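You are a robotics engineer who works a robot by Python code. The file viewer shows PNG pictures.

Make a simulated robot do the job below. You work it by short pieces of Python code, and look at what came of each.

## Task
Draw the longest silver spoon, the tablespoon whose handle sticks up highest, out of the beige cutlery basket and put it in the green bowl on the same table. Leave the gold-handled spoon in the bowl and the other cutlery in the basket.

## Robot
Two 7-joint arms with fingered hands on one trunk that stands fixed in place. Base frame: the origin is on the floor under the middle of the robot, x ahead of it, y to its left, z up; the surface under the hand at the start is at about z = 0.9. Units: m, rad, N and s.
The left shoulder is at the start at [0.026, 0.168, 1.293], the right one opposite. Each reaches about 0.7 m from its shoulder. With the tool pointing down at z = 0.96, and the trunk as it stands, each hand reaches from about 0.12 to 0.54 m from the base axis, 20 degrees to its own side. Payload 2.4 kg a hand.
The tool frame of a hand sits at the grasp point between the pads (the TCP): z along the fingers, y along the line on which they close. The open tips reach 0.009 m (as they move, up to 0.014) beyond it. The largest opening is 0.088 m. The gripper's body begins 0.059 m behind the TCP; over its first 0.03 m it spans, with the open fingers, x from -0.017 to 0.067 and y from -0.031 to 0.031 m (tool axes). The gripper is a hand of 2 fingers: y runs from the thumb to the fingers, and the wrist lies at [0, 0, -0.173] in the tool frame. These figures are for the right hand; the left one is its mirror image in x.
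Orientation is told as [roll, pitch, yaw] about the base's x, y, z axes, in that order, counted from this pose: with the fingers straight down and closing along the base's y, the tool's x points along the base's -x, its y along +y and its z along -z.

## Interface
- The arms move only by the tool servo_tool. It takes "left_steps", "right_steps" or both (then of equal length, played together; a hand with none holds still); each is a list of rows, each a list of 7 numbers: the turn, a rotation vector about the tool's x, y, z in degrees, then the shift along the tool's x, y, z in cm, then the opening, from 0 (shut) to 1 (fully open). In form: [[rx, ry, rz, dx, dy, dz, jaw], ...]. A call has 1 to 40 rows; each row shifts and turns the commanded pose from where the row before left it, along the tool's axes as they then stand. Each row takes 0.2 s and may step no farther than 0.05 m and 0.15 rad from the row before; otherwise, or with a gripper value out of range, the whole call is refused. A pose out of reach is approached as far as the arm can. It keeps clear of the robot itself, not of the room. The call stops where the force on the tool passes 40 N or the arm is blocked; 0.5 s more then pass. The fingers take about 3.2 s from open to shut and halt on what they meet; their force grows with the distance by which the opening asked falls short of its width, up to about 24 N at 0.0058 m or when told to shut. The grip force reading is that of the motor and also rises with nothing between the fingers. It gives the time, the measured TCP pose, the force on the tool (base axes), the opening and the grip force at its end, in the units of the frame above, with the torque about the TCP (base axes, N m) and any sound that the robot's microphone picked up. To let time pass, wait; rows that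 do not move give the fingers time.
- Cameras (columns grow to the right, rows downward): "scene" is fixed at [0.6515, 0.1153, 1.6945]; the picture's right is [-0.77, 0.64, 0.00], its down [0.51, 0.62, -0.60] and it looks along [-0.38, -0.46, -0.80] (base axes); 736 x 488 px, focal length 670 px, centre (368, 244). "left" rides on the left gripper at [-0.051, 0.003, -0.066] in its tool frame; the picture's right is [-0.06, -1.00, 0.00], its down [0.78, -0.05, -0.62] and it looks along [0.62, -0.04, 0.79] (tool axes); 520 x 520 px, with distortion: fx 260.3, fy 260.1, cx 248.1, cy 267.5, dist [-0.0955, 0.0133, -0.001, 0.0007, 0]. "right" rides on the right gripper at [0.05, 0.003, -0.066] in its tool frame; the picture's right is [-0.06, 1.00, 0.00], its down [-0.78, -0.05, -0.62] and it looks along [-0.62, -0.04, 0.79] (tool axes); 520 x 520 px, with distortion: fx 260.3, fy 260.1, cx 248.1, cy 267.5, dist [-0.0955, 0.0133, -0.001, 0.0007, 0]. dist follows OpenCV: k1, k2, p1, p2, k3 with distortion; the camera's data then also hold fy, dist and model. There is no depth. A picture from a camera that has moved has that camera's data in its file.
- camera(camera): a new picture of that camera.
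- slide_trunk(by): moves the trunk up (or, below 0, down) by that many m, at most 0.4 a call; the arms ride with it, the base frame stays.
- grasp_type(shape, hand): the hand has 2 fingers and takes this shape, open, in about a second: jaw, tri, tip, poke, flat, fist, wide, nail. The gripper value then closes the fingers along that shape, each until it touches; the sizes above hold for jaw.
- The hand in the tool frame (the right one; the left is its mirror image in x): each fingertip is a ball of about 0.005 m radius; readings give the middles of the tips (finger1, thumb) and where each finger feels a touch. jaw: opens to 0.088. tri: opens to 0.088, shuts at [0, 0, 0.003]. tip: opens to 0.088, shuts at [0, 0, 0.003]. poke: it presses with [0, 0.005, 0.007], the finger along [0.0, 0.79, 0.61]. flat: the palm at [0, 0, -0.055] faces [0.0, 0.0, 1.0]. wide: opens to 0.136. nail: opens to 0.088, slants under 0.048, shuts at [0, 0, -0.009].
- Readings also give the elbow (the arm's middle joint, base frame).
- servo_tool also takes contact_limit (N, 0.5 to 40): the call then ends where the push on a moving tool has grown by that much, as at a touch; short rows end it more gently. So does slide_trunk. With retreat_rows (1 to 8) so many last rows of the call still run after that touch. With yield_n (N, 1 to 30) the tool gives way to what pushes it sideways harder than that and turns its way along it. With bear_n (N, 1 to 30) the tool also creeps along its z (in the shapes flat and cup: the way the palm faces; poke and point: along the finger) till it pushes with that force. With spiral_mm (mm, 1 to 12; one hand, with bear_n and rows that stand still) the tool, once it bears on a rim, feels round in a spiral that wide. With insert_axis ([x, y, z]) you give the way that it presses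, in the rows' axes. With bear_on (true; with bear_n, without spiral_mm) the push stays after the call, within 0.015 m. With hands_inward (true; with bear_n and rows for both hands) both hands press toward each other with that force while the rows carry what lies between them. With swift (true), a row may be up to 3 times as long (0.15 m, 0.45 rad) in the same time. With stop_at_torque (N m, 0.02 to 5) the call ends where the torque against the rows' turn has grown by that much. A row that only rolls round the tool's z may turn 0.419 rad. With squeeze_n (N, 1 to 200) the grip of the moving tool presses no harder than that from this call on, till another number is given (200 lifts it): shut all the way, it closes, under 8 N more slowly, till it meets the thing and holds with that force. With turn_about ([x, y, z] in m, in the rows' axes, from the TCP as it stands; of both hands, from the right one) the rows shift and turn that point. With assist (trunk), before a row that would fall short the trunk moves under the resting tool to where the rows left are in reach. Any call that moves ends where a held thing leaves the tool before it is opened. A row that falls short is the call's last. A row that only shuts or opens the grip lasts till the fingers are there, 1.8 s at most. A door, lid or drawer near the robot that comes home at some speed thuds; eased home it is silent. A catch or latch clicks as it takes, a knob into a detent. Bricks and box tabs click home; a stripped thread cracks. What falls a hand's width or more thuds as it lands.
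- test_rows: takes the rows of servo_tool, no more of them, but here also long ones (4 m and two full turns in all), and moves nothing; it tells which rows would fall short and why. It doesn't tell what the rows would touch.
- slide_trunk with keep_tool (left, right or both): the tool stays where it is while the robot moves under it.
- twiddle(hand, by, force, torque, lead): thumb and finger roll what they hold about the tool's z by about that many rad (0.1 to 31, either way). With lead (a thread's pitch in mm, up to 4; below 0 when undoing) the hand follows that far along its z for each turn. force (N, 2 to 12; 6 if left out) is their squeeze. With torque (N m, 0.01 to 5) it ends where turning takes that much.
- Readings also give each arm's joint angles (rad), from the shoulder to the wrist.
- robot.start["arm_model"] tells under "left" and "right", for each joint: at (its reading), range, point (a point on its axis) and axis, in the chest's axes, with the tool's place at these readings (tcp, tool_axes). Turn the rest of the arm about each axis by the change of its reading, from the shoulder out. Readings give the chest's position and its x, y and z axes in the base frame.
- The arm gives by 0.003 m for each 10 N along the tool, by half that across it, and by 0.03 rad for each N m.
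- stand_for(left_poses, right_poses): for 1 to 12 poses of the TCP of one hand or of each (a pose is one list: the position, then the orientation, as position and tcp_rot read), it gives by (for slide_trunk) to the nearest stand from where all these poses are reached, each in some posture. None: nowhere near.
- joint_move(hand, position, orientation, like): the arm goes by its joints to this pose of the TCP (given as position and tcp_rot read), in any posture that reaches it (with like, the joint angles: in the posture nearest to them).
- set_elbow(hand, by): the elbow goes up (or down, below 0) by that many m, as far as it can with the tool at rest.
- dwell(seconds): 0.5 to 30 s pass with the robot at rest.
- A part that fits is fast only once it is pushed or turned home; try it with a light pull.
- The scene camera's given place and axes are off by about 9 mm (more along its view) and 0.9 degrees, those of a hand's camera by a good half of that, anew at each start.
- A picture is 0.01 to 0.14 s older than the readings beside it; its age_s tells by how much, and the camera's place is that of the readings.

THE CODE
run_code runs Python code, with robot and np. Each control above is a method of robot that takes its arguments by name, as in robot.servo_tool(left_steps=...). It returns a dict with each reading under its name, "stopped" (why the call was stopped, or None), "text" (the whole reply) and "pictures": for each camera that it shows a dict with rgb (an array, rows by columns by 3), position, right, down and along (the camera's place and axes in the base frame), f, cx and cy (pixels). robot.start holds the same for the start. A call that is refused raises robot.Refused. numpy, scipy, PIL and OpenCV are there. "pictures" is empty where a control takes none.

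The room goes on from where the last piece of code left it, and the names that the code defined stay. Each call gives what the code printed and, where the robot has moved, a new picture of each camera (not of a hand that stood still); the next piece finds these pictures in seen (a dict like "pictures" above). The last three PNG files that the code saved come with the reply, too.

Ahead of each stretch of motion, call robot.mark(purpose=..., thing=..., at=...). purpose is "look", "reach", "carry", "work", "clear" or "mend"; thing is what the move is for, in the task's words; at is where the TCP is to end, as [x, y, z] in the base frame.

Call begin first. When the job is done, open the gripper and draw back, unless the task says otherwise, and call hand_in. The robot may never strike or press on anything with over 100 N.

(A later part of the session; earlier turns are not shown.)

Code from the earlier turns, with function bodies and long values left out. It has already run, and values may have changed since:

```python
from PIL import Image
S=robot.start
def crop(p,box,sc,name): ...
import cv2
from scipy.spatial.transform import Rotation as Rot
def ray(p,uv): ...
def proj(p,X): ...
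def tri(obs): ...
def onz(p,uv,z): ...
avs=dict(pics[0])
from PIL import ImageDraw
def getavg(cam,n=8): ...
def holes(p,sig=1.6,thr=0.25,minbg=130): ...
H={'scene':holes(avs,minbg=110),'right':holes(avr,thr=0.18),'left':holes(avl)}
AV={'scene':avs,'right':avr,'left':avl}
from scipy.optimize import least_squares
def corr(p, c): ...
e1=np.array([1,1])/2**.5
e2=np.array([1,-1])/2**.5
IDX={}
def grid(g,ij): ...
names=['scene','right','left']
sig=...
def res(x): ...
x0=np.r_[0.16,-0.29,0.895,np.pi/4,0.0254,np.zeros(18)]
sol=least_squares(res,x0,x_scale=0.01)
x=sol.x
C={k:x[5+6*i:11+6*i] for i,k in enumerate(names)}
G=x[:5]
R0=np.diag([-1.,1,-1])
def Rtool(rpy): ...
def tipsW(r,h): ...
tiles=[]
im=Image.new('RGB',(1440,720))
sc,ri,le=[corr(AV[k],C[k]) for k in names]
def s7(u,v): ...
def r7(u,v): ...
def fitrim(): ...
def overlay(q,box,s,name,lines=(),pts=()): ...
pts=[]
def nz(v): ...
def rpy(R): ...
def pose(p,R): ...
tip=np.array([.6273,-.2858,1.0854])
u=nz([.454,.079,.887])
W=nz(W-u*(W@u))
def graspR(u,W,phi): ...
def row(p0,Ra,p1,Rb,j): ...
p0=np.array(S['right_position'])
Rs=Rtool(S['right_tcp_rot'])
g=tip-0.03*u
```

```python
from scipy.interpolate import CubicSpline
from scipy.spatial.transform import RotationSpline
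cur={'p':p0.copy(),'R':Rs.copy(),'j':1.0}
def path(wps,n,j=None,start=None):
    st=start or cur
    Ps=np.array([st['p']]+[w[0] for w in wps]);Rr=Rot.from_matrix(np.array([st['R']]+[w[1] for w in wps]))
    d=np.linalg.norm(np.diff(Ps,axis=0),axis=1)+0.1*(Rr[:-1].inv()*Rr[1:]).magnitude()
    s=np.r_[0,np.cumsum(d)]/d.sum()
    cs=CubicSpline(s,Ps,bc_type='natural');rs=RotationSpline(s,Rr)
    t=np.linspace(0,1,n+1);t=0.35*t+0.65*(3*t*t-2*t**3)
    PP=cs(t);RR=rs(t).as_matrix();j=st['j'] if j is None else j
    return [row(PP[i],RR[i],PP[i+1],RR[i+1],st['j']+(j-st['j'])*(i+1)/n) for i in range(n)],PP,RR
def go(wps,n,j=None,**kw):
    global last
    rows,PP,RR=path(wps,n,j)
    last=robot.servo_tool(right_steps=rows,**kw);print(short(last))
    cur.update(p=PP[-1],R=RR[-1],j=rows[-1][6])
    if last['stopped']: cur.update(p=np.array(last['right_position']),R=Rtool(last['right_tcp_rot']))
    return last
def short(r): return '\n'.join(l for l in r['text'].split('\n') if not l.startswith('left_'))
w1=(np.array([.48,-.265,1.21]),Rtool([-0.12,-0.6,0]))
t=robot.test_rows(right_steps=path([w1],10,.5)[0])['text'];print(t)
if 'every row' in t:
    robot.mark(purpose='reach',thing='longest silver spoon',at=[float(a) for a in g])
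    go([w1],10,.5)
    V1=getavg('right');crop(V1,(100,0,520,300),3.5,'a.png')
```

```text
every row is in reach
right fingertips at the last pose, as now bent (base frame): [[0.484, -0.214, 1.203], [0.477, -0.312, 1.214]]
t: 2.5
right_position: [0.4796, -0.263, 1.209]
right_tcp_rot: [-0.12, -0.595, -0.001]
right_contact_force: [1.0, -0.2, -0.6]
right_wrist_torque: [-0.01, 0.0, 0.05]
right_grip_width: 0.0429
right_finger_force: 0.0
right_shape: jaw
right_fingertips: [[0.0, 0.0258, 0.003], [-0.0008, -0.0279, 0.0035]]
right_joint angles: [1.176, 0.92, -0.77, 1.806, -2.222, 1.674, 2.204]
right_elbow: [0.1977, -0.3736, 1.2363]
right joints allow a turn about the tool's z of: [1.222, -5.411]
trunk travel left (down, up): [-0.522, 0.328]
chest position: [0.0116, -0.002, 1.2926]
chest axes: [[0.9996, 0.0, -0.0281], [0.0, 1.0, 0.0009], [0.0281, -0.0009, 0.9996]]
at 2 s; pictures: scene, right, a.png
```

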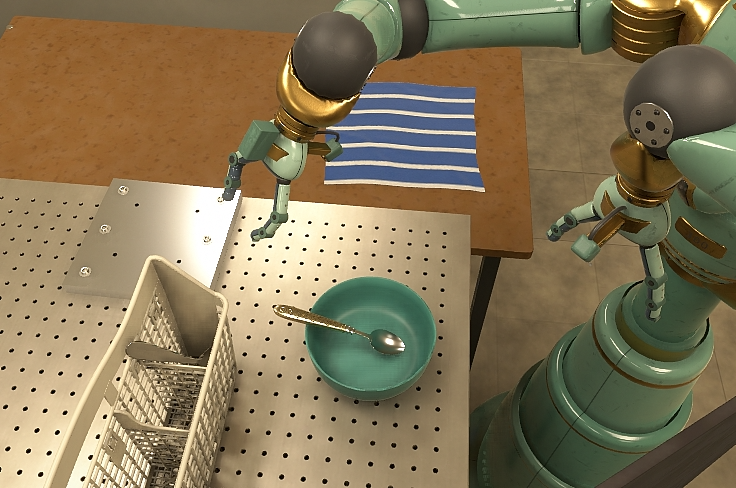

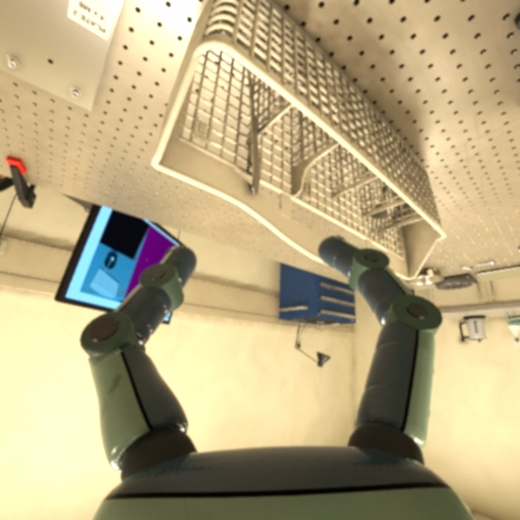

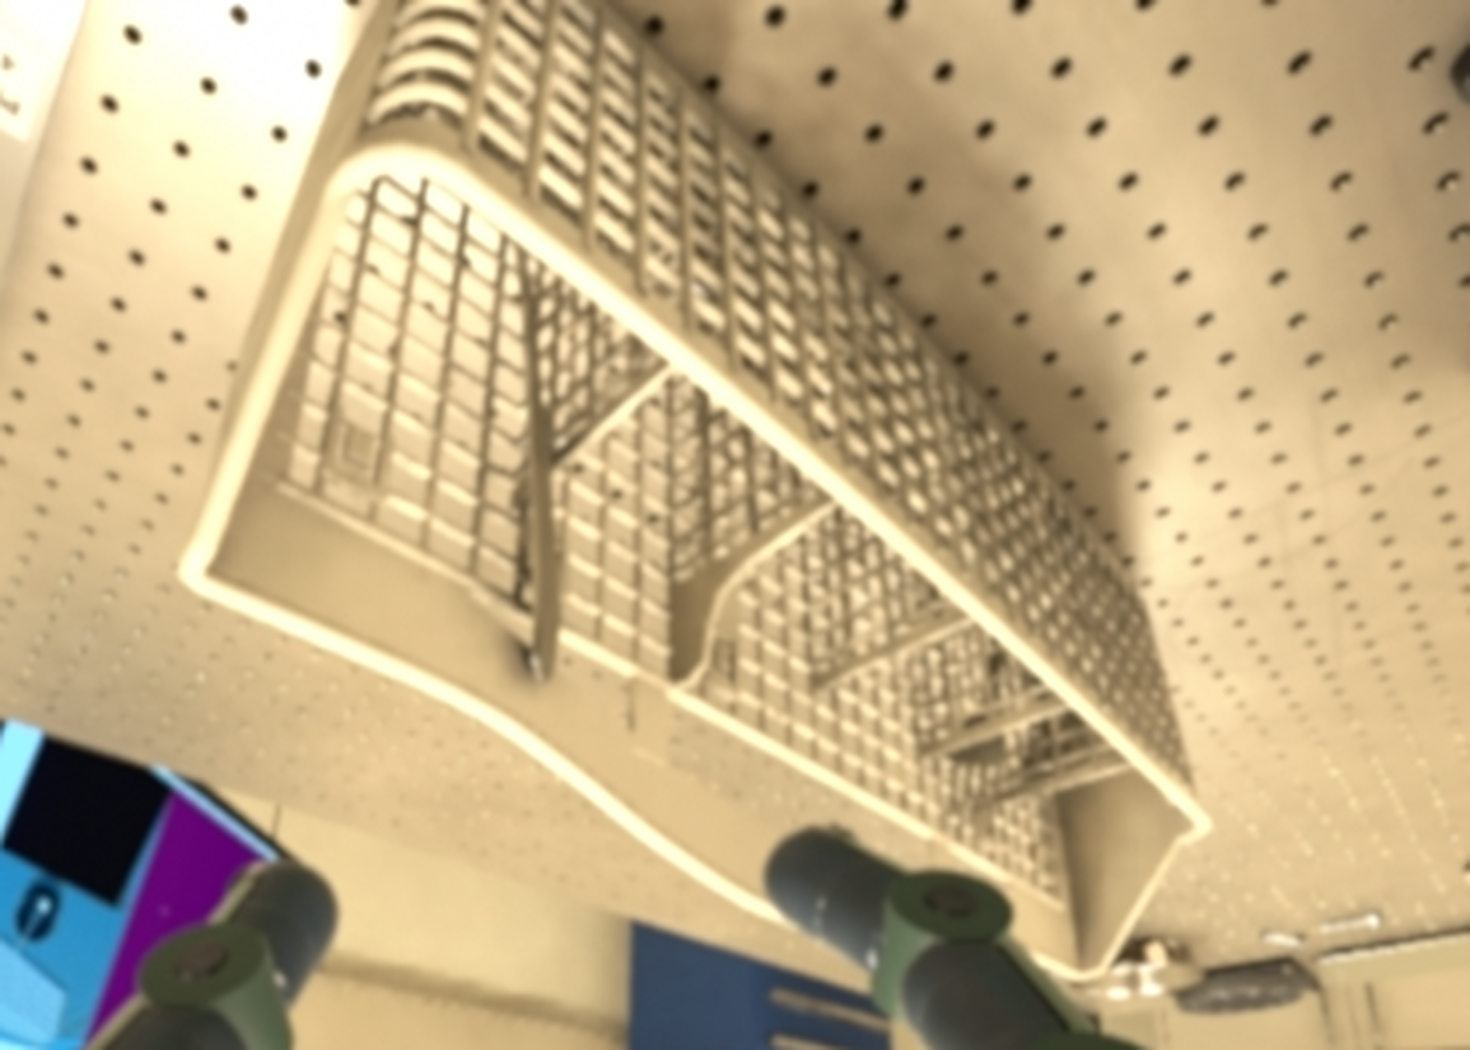

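```python
def match(q,G,thr=0.18):
    h=holes(q,thr=thr)
    XY=np.array([onz(q,uv,G[2])[:2] for uv in h])-G[:2];a=G[3]
    ij=np.stack([XY@[np.cos(a),np.sin(a)],XY@[np.sin(a),-np.cos(a)]],1)/G[4]
    r=np.round(ij);e=proj(q,grid(G,r))-h
    ok=(np.abs(ij-r).max(1)<0.2);m=np.median(e[ok],0);ok&=np.linalg.norm(e-m,axis=1)<1.2
    print(ok.sum(),len(ok),m);return r[ok],h[ok]
views=[(k,AV[k],IDX[k]) for k in names]+[('right',V1,match(corr(V1,C['right']),G))]
S1=getavg('scene');L1=last
def bundle():
    global C,G
    nv=len(views)
    def res(x):
        r=[x[5+6*i:11+6*i]/sig[k] for i,k in enumerate(names)]
        for n,(k,p,(ij,h)) in enumerate(views):
            i=names.index(k);e=x[23+6*n:29+6*n]
            r.append(((proj(corr(p,x[5+6*i:11+6*i]+e),grid(x[:5],ij))-h)/0.4).ravel());r.append(e/np.array([.002]*3+[.0007]*3))
        return np.concatenate(r)
    s=least_squares(res,np.r_[G,np.concatenate([C[k] for k in names]),np.zeros(6*nv)],x_scale=0.01,loss='soft_l1',f_scale=2);x=s.x
    G=x[:5];C={k:x[5+6*i:11+6*i] for i,k in enumerate(names)}
    print(G,x[5:].reshape(-1,6),np.std(s.fun))
    return [corr(p,C[k]+x[23+6*n:29+6*n]) for n,(k,p,_) in enumerate(views)]
sc,ri,le,v1=bundle()
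overlay(v1,(215,50,305,210),8,'a.png',pts=[(tip,'red')])
crop(V1,(330,150,450,260),8,'b.png')
crop(avs,(115,320,235,385),12,'c.png')
```

```text
91 97 [0.2561 1.3641]
[ 0.1626 -0.2885  0.8989  0.7888  0.0254] [[ 0.0124 -0.0045 -0.0119  0.0081  0.0047  0.0113]
 [-0.0091 -0.001   0.01   -0.0015  0.0003 -0.0047]
 [-0.0073 -0.0029 -0.0003  0.0009 -0.0036 -0.0049]
 [ 0.0004 -0.0002 -0.0004  0.0001  0.0001  0.0001]
 [-0.      0.0005 -0.0003 -0.0002 -0.0002 -0.0001]
 [-0.0007 -0.0003 -0.      0.     -0.0002 -0.0001]
 [-0.0008 -0.0006  0.0012  0.0001  0.0002  0.    ]] 0.2688989120177966
at 2 s; pictures: a.png, b.png, c.png
```

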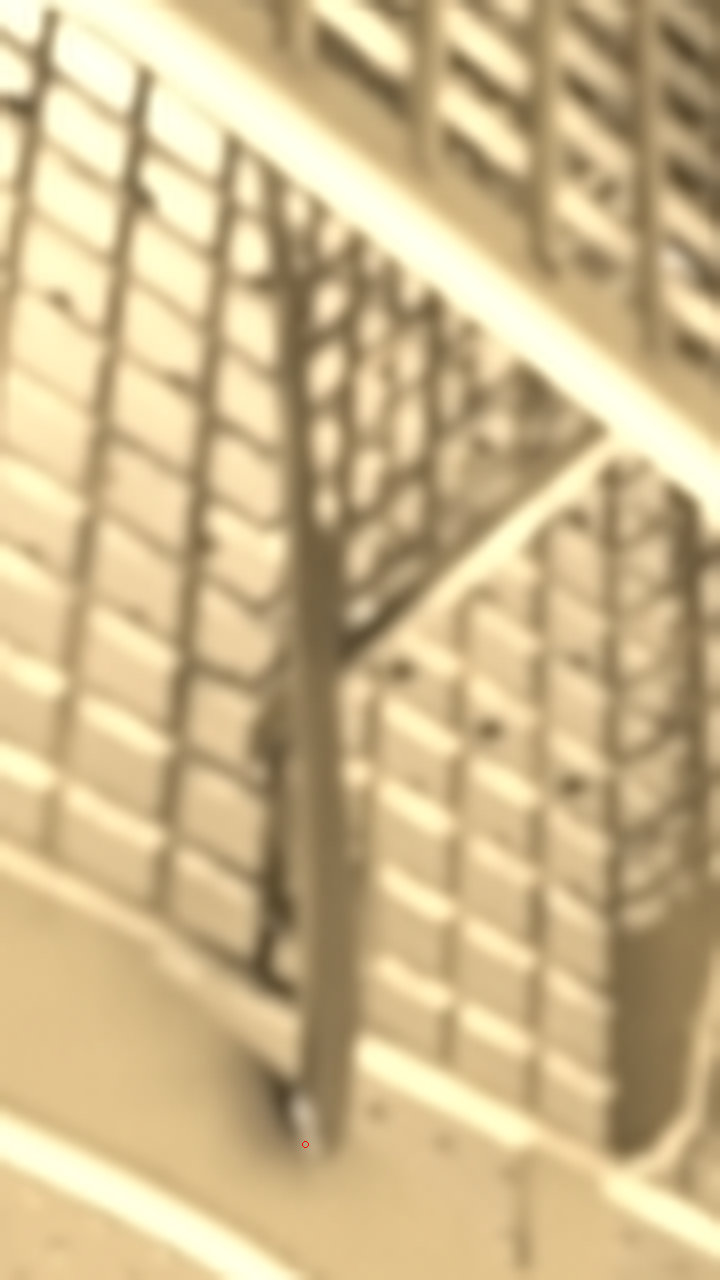

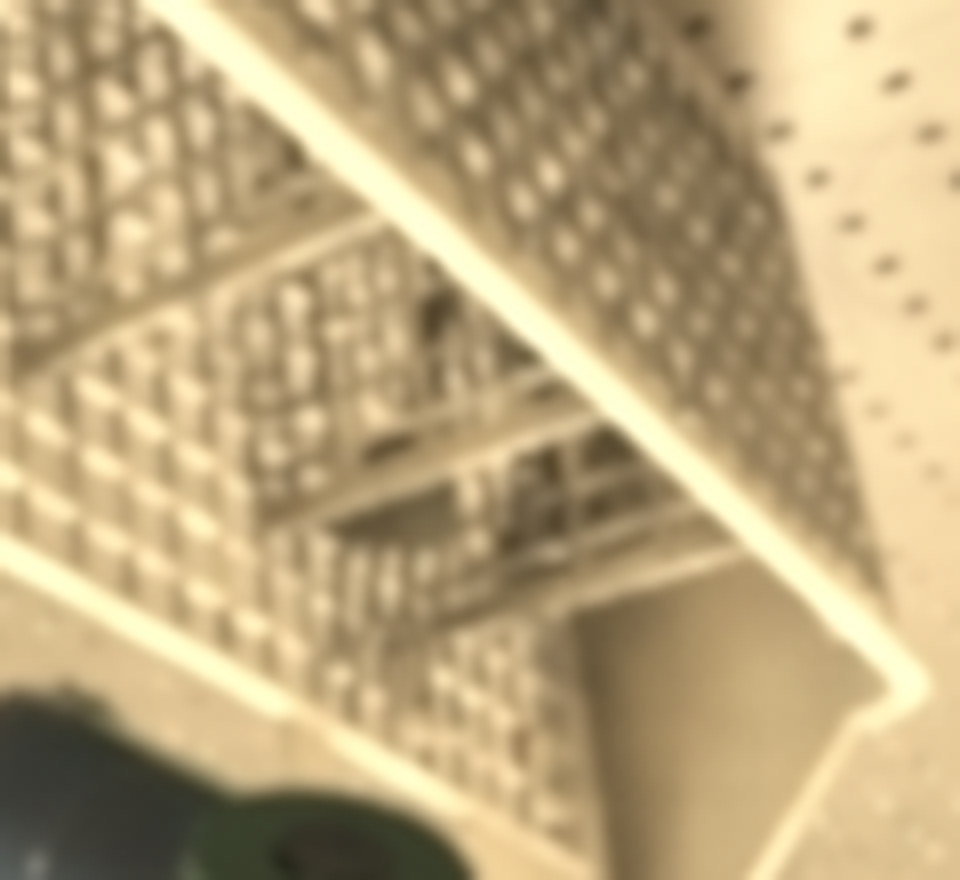

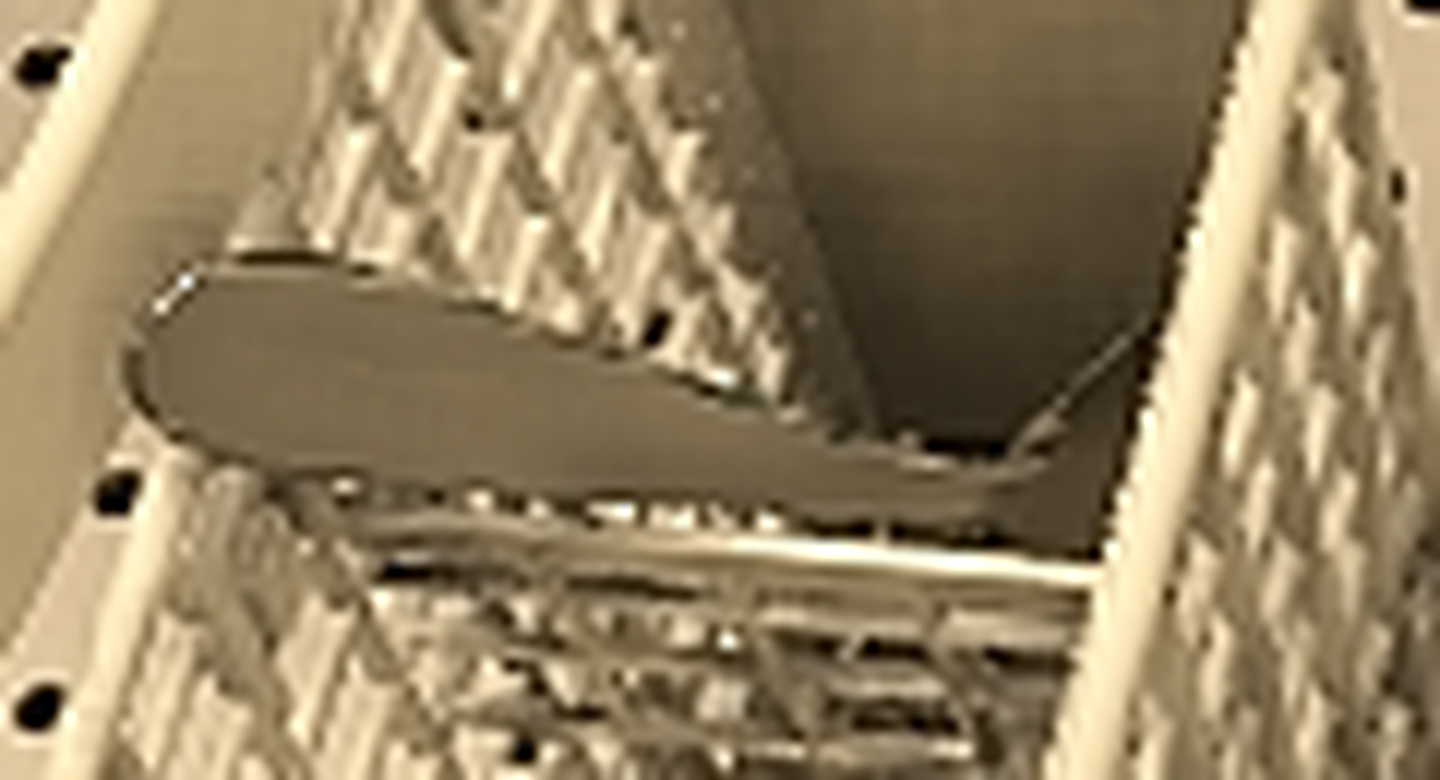

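```python
A_=nz([1,1,0]);S_=nz([1,-1,0]);Z_=np.array([0,0,1.]);B=np.stack([A_,S_,Z_])
def asz(X): return np.array(X)@B.T
def s12(u,v): return (115+u/12-.5,320+v/12-.5)
def v8(u,v): return (215+u/8-.5,50+v/8-.5)
def v35(u,v): return (100+u/3.5-.5,v/3.5-.5)
def s4(u,v): return (30+u/4-.5,240+v/4-.5)
def oncurve(q,uv,q2,poly):
    o,d=ray(q,uv);ts=np.arange(0.03,1.0,0.0002);X=o+ts[:,None]*d
    ok=((X-q2['position'])@q2['along']>0.03)&(X[:,2]>0.89)&(X[:,2]<1.16);X=X[ok];U=proj(q2,X)
    poly=np.array(poly);pp=np.concatenate([np.linspace(poly[i],poly[i+1],150) for i in range(len(poly)-1)])
    D=np.linalg.norm(U[:,None]-pp[None],axis=2).min(1);i=D.argmin();return X[i],D[i]
cl=[v8(*a) for a in [(270,150),(292,280),(298,450),(318,600),(324,750),(331,900),(329,1050),(320,1150),(318,1170)]]
print('centre line')
for uv in [(125,365),(200,362),(300,368),(450,388),(600,425),(800,462),(950,487)]:
    X,e=oncurve(sc,s12(*uv),v1,cl);print(X,asz(X),round(e,2),(proj(ri,X)-[250,280]+.5)*7)
print('back rim')
for uv in [(165,470),(130,600),(85,760)]:
    X,e=oncurve(sc,s12(*uv),v1,[v35(470,590),v35(560,635),v35(630,670),v35(930,835)]);print(asz(X),e)
print('top of the back wall')
for uv in [(470,90),(420,215),(370,345),(300,480),(220,620),(150,780)]:
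    X,e=oncurve(sc,s4(*uv),v1,[v35(*a) for a in [(195,580),(300,630),(400,672),(480,712),(560,770),(640,835),(720,887),(780,917)]]);print(asz(X),e)
print('divider 1')
for uv in [(500,527),(800,552),(1080,578)]:
    X,e=oncurve(sc,s12(*uv),v1,[v8(290,720),v8(350,668),v8(620,440),v8(680,390)]);print(asz(X),e)
print('front rim')
for uv in [(765,330),(715,520),(655,740),(600,960)]:
    X,e=oncurve(sc,s4(*uv),v1,[v35(*a) for a in [(450,175),(560,262),(680,358),(840,495),(980,617),(1200,820)]]);print(asz(X),e)
print('div2 tip',asz(tri([(sc,s7(168,712)),(v1,v35(680,692))])[0]))
def toolcam(q,r,h='right'):
    R=Rtool(r[h+'_tcp_rot']);t=dict(q);t['position']=R.T@(q['position']-np.array(r[h+'_position']))
    for k in ['right','down','along']: t[k]=R.T@q[k]
    return t
def onx(q,uv,x): o,d=ray(q,uv);return o+d*(x-o[0])/d[0]
tc=toolcam(v1,L1)
print('knuckles')
for uv in [(159,274),(371,257),(102,334),(416,312),(112,277),(412,259),(107,330),(424,312)]: print(uv,onx(tc,uv,0.0075))
crop(S1,(200,80,360,260),6,'a.png')
```

```text
centre line
[ 0.6268 -0.2837  1.0847] [0.2426 0.6438 1.0847] 0.03 [457.8999 742.7487]
[ 0.6217 -0.2829  1.0805] [0.2396 0.6396 1.0805] 0.06 [460.7742 710.1521]
[ 0.6151 -0.282   1.073 ] [0.2355 0.6343 1.073 ] 0.04 [461.3912 658.7423]
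[ 0.6052 -0.2818  1.0581] [0.2287 0.6272 1.0581] 0.06 [453.2313 566.2737]
[ 0.5954 -0.2827  1.0385] [0.2211 0.6209 1.0385] 0.04 [435.5699 456.2156]
[ 0.5807 -0.2855  1.0095] [0.2087 0.6125 1.0095] 0.06 [402.6445 301.3081]
[ 0.5687 -0.2877  0.987 ] [0.1988 0.6056 0.987 ] 0.06 [378.8702 185.3406]
back rim
[0.2438 0.6448 1.0682] 0.05185190107990433
[0.2563 0.6435 1.069 ] 0.0545820256871768
[0.2712 0.6422 1.0698] 0.038671402939766876
top of the back wall
[0.147  0.646  1.1028] 0.0974456161791224
[0.1872 0.6466 1.1032] 0.024190465834046083
[0.2281 0.645  1.1072] 0.033363367189437936
[0.2729 0.6423 1.1224] 0.07263683341218102
[0.3112 0.6451 1.1287] 0.026741811166453727
[0.3499 0.6444 1.1335] 0.06774410709329173
divider 1
[0.2281 0.63   1.0304] 0.06188694859905627
[0.2281 0.6023 1.0313] 0.11791649808991757
[0.2283 0.5766 1.0318] 0.04910375657233465
front rim
[0.1752 0.5704 1.039 ] 0.0379347709910581
[0.2346 0.5691 1.0416] 0.04531127574107774
[0.2957 0.5687 1.0428] 0.06255556365791815
[0.3512 0.5665 1.0463] 0.011274157434501763
div2 tip [0.2997 0.6418 1.0675]
knuckles
(159, 274) [ 0.0075 -0.0277 -0.0127]
(371, 257) [ 0.0075  0.0342 -0.0106]
(102, 334) [ 0.0075 -0.0362 -0.0339]
(416, 312) [ 0.0075  0.0369 -0.0321]
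(112, 277) [ 0.0075 -0.0424 -0.0128]
(412, 259) [ 0.0075  0.0456 -0.0127]
(107, 330) [ 0.0075 -0.0354 -0.0327]
(424, 312) [ 0.0075  0.0388 -0.0323]
at 2 s; pictures: a.png
```

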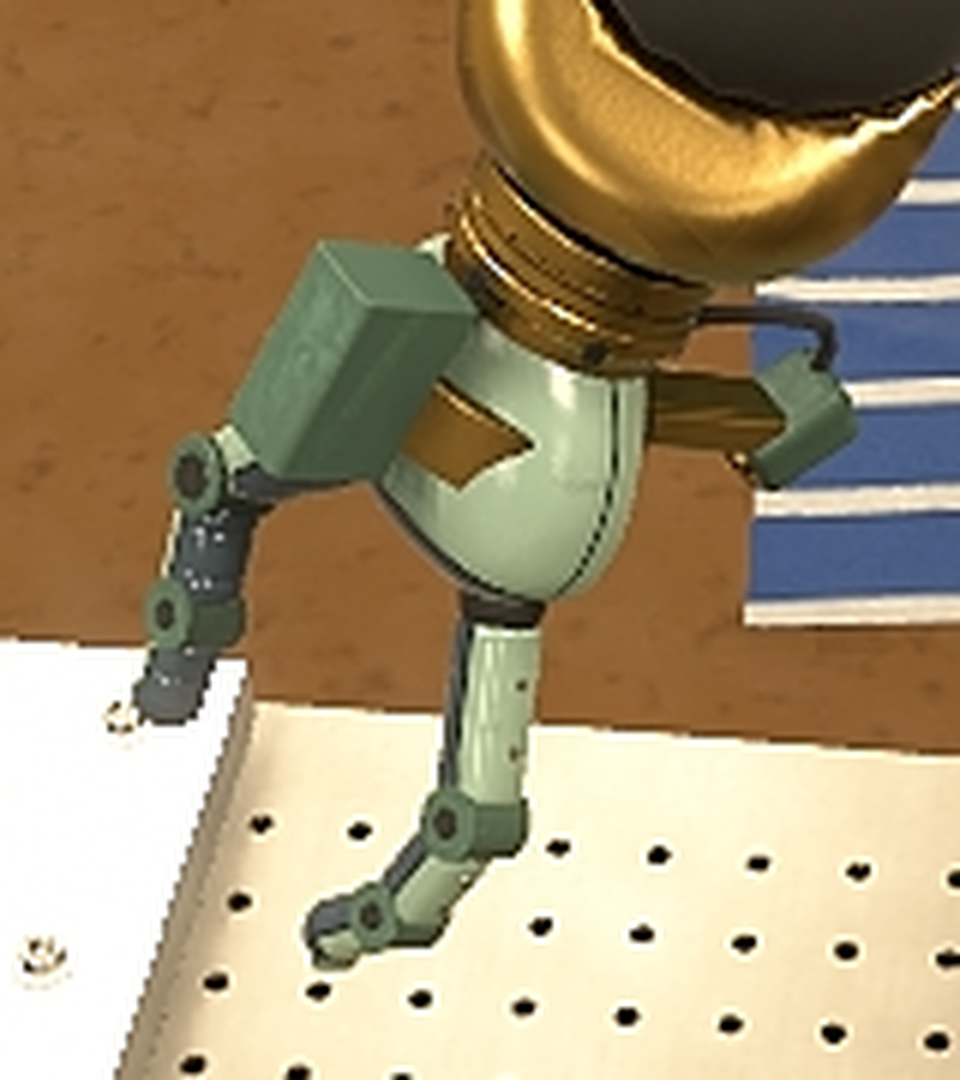

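```python
c=np.array([.6030,-.2820,1.0540]);u=nz([.46,.045,.887])
vv=c-ri['position'];b2=nz(vv-u*(vv@u));b1=np.cross(u,b2);print(b1,b2)
def gR(psi,phi):
    ps=np.radians(psi);return graspR(u,np.cos(ps)*b1+np.sin(ps)*b2,phi)
Rg=gR(18,65);g=c-0.003*Rg[:,2];print(Rg,rpy(Rg),asz(g))
for nm,pt in [('thumb',[0,-.015,.003]),('dist',[-.005,-.023,-.009]),('mid',[-.006,-.032,-.029]),('finger',[0,.015,.003]),('cam',[.067,.015,-.059])]:
    print(nm,asz(g+Rg@pt))
pre=g-0.045*Rg[:,2]
t=robot.test_rows(right_steps=[row(cur['p'],cur['R'],pre,Rg,.23),row(pre,Rg,g,Rg,.23),row(g,Rg,g+[0,0,.17],Rg,.23)])['text'];print(t)
if 'every row' in t:
    robot.mark(purpose='reach',thing='longest silver spoon',at=[float(a) for a in g])
    go([(pre,Rg)],9,.235)
    V2=getavg('right');S2=getavg('scene');L2=last
    v2=corr(V2,C['right']);s2=corr(S2,C['scene'])
    CL=np.array([[.6268,-.2837,1.0847],[.6217,-.2829,1.0805],[.6151,-.282,1.073],[.6052,-.2818,1.0581],[.5954,-.2827,1.0385],[.5807,-.2855,1.0095],[.5687,-.2877,.987]])
    overlay(v2,(120,0,400,320),4,'a.png',pts=[(X,'red') for X in CL]+[(c,'blue')]+[(X,'yellow') for X in tipsW(last,'right')])
    overlay(s2,(100,240,260,400),7,'b.png',pts=[(c,'blue')]+[(X,'yellow') for X in tipsW(last,'right')])
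```

```text
[-0.1835  0.982   0.0454] [ 0.8688  0.1836 -0.4599]
[[-0.79    0.0939  0.6059]
 [ 0.0137  0.9906 -0.1358]
 [-0.613  -0.099  -0.7839]] [-0.1256 -0.6598 -0.0173] [0.226  0.6242 1.0564]
thumb [0.2155 0.6353 1.0555]
dist [0.2081 0.6369 1.0687]
mid [0.1951 0.6327 1.0859]
finger [0.2385 0.6163 1.0525]
cam [0.1811 0.5457 1.06  ]
every row is in reach
right fingertips at the last pose, as now bent (base frame): [[0.604, -0.254, 1.223], [0.599, -0.307, 1.228]]
t: 5.4
right_position: [0.5713, -0.2725, 1.0925]
right_tcp_rot: [-0.131, -0.658, -0.012]
right_contact_force: [-0.2, -0.3, -0.3]
right_wrist_torque: [0.0, 0.01, 0.0]
right_grip_width: 0.0215
right_finger_force: 0.0
right_shape: jaw
right_fingertips: [[0.0005, 0.0156, 0.0026], [0.0004, -0.0162, 0.0033]]
right_joint angles: [1.066, 0.693, -0.876, 1.288, -2.459, 1.215, 2.072]
right_elbow: [0.224, -0.3235, 1.1948]
right joints allow a turn about the tool's z of: [1.222, -5.411]
trunk travel left (down, up): [-0.522, 0.328]
chest position: [0.0118, -0.0019, 1.2926]
chest axes: [[0.9996, 0.0, -0.0282], [0.0, 1.0, 0.0008], [0.0282, -0.0008, 0.9996]]
at 5 s; pictures: scene, right, a.png, b.png
```

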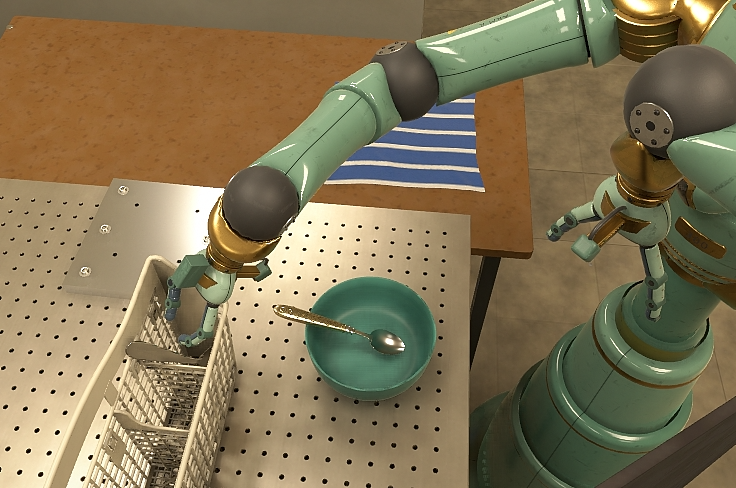

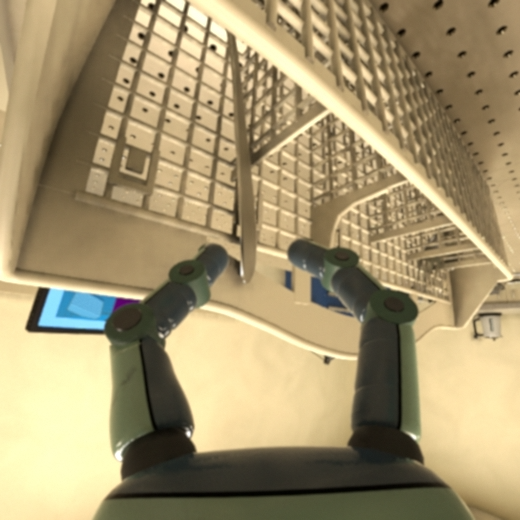

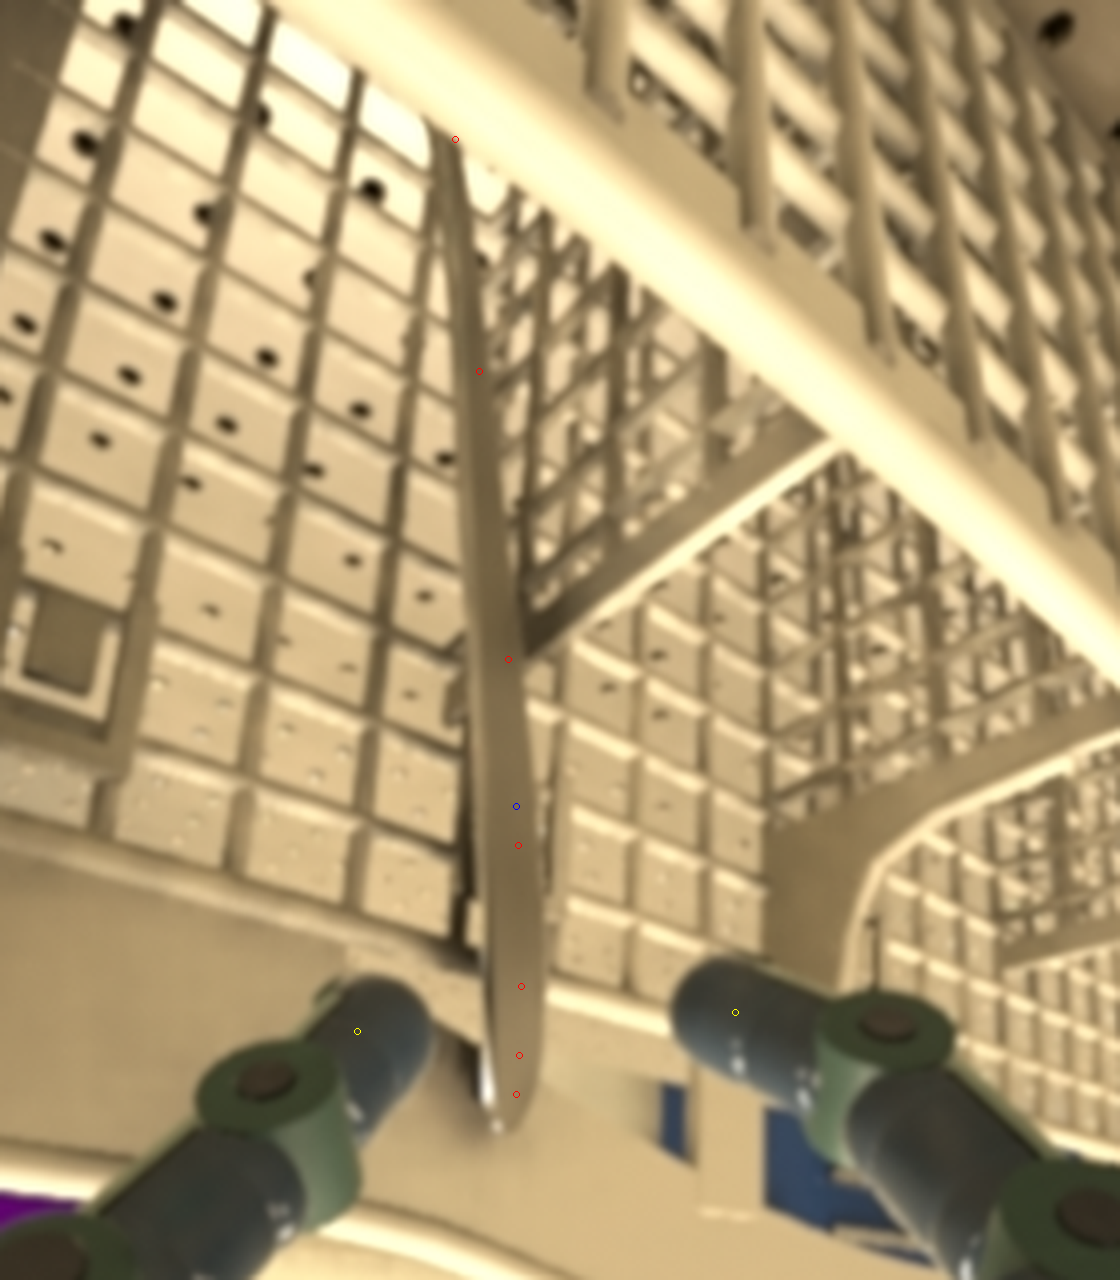

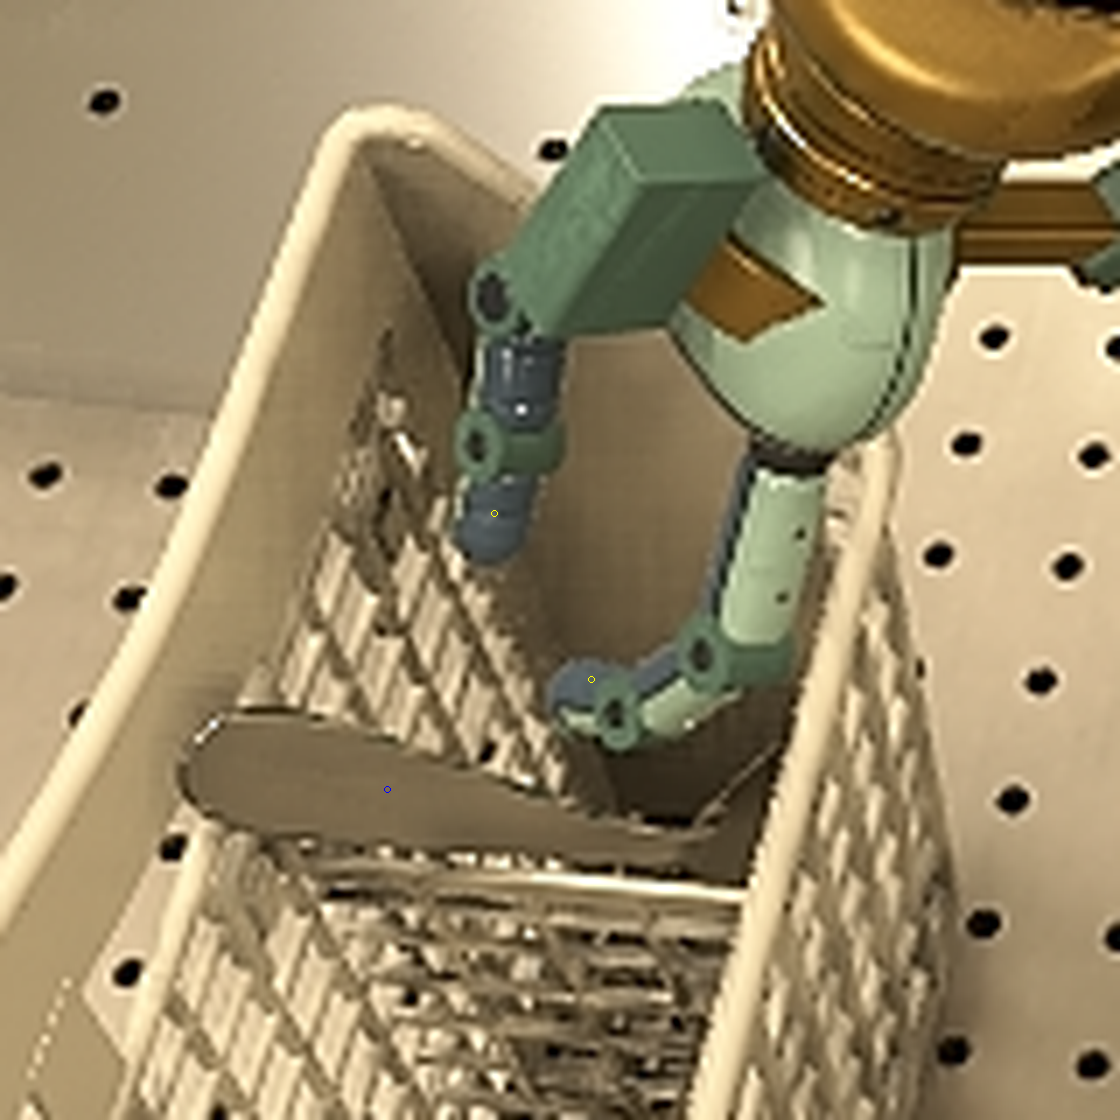

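```python
def sync():
    cur.update(p=np.array(last['right_position']),R=Rtool(last['right_tcp_rot']))
sync()
g2=g-0.0014*Rg[:,1]-0.001*Rg[:,2]
robot.mark(purpose='reach',thing='longest silver spoon',at=[float(a) for a in g2])
go([(g2,Rg)],7,contact_limit=3)
V3=getavg('right');S3=getavg('scene');L3=last
v3=corr(V3,C['right']);s3=corr(S3,C['scene'])
overlay(v3,(120,80,400,400),4,'a.png',pts=[(X,'red') for X in CL]+[(c,'blue')]+[(X,'yellow') for X in tipsW(last,'right')])
overlay(s3,(90,250,250,410),7,'b.png',pts=[(c,'blue')]+[(X,'yellow') for X in tipsW(last,'right')])
```

```text
t: 8.0
right_position: [0.6007, -0.2846, 1.0571]
right_tcp_rot: [-0.122, -0.663, -0.018]
right_contact_force: [0.2, 0.3, 0.2]
right_wrist_torque: [0.04, -0.01, -0.01]
right_grip_width: 0.0215
right_finger_force: 0.1
right_shape: jaw
right_fingertips: [[0.0005, 0.0156, 0.0026], [0.0004, -0.0162, 0.0033]]
right_joint angles: [1.093, 0.576, -0.887, 0.981, -2.456, 1.037, 1.951]
right_elbow: [0.2435, -0.2953, 1.1931]
right joints allow a turn about the tool's z of: [1.222, -5.236]
trunk travel left (down, up): [-0.522, 0.328]
chest position: [0.0119, -0.0018, 1.2926]
chest axes: [[0.9996, 0.0, -0.0283], [0.0, 1.0, 0.0008], [0.0283, -0.0008, 0.9996]]
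at 8 s; pictures: scene, right, a.png, b.png
```

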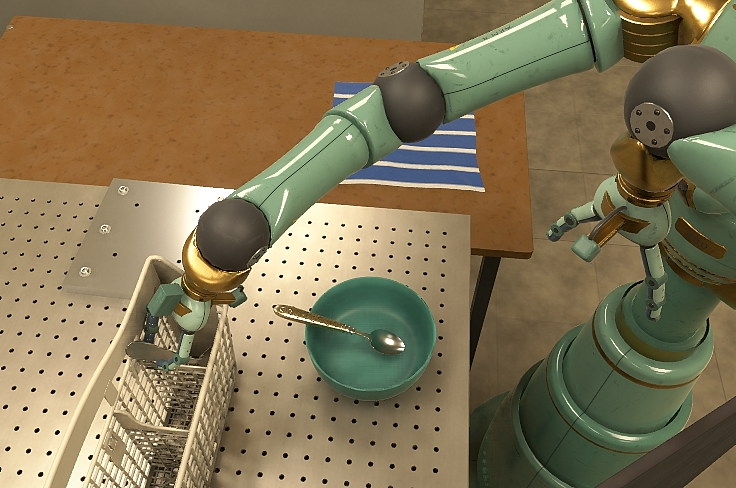

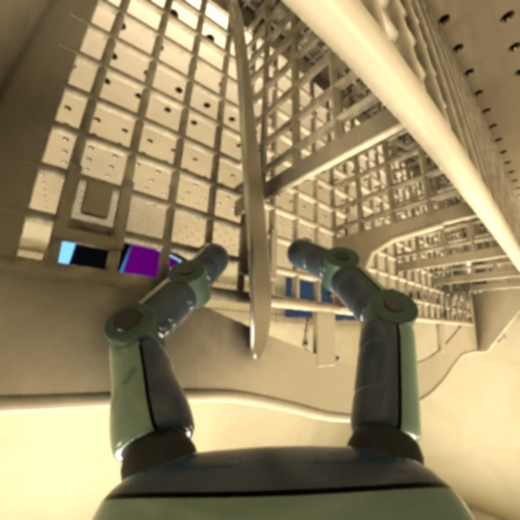

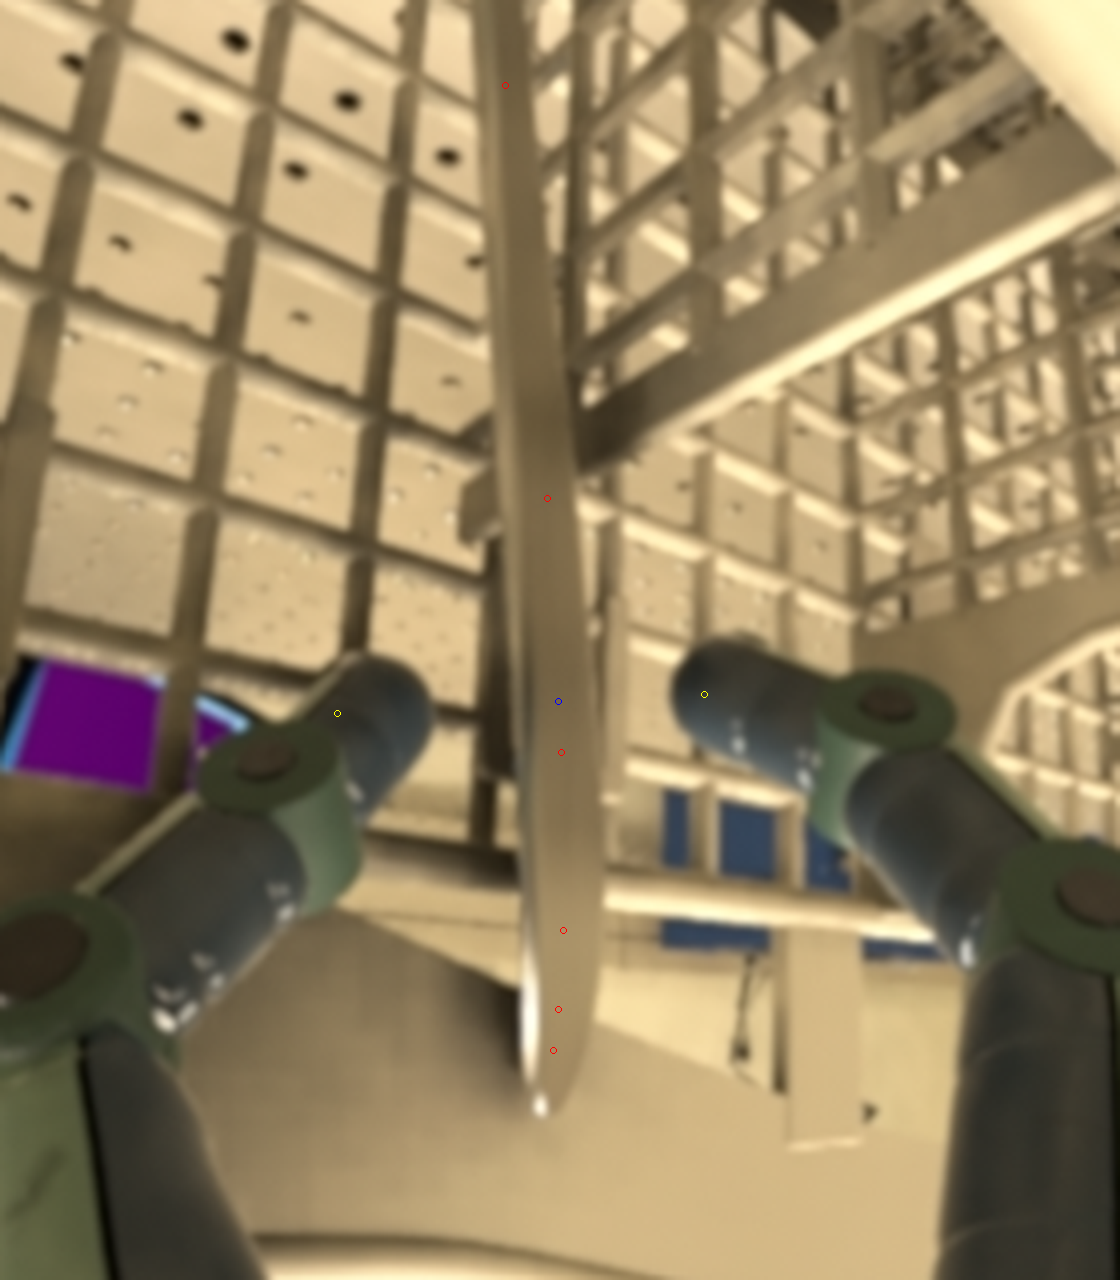

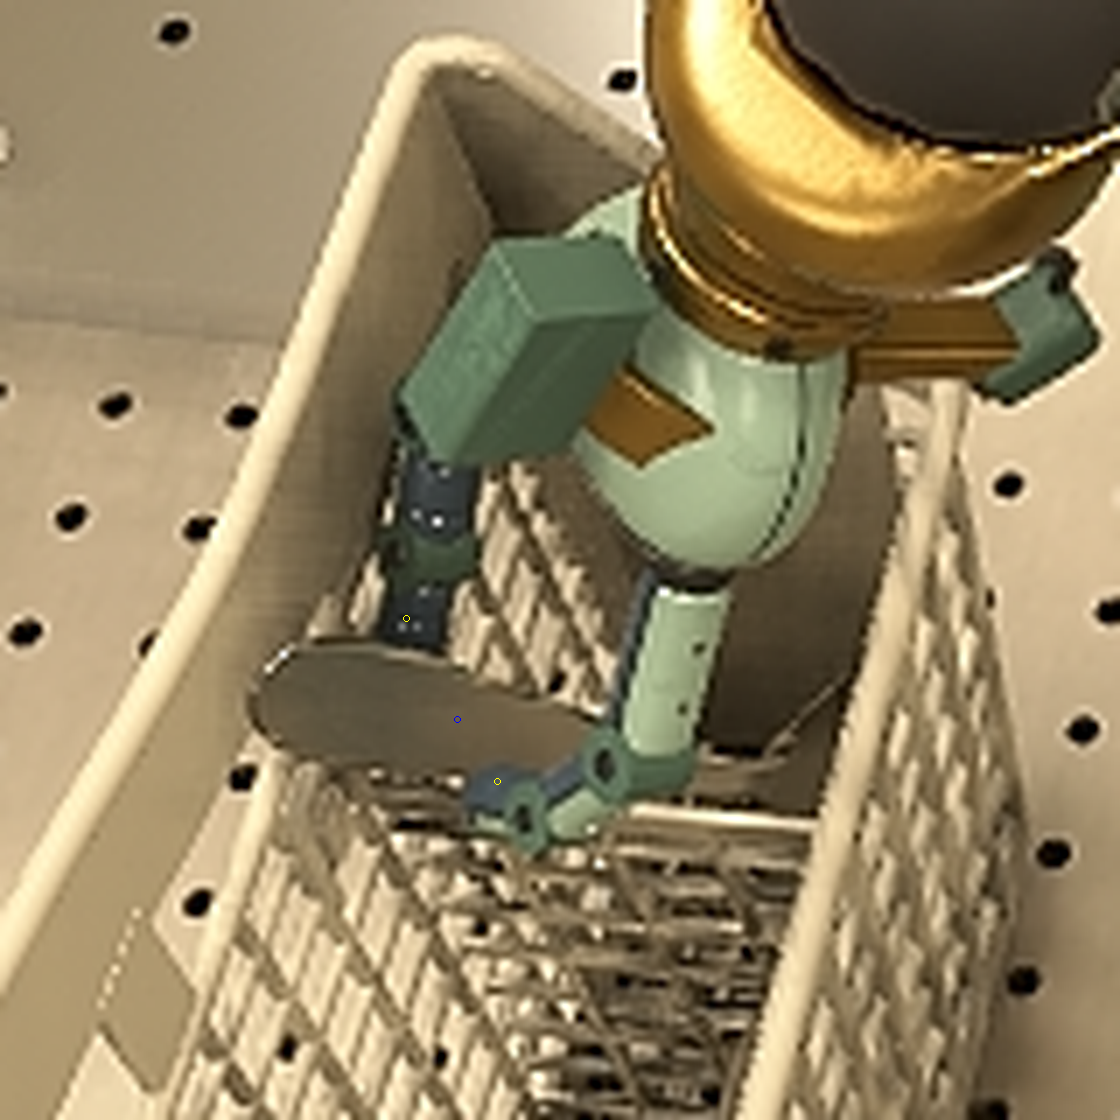

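```python
last=robot.servo_tool(right_steps=[[0,0,0,0,0,0,0],[0,0,0,0,0,0,0]]);cur['j']=0;print(short(last))
V4=getavg('right');S4=getavg('scene');L4=last
v4=corr(V4,C['right']);s4_=corr(S4,C['scene'])
overlay(v4,(120,0,400,400),3,'a.png',pts=[(X,'red') for X in CL])
overlay(s4_,(90,250,250,410),7,'b.png',pts=[(X,'red') for X in CL])
```

```text
t: 9.7
right_position: [0.6006, -0.2846, 1.0569]
right_tcp_rot: [-0.122, -0.663, -0.018]
right_contact_force: [0.0, 0.0, 0.3]
right_mean force: [0.04, 0.14, 0.01]
right_wrist_torque: [0.03, 0.0, 0.02]
right_grip_width: 0.0008
right_finger_force: 24.6
right_shape: jaw
right_fingertips: [[-0.0001, 0.0046, 0.0019], [0.0003, -0.0022, 0.002]]
right_touch: [[0.0004, 0.0025, 0.0019], [0.0008, 0.0008, 0.0019]]
right_joint angles: [1.093, 0.576, -0.887, 0.981, -2.456, 1.037, 1.951]
right_elbow: [0.2435, -0.2953, 1.1931]
right joints allow a turn about the tool's z of: [1.222, -5.236]
trunk travel left (down, up): [-0.522, 0.328]
chest position: [0.012, -0.0018, 1.2926]
chest axes: [[0.9996, 0.0, -0.0284], [0.0, 1.0, 0.0008], [0.0284, -0.0008, 0.9996]]
at 10 s; pictures: scene, right, a.png, b.png
```

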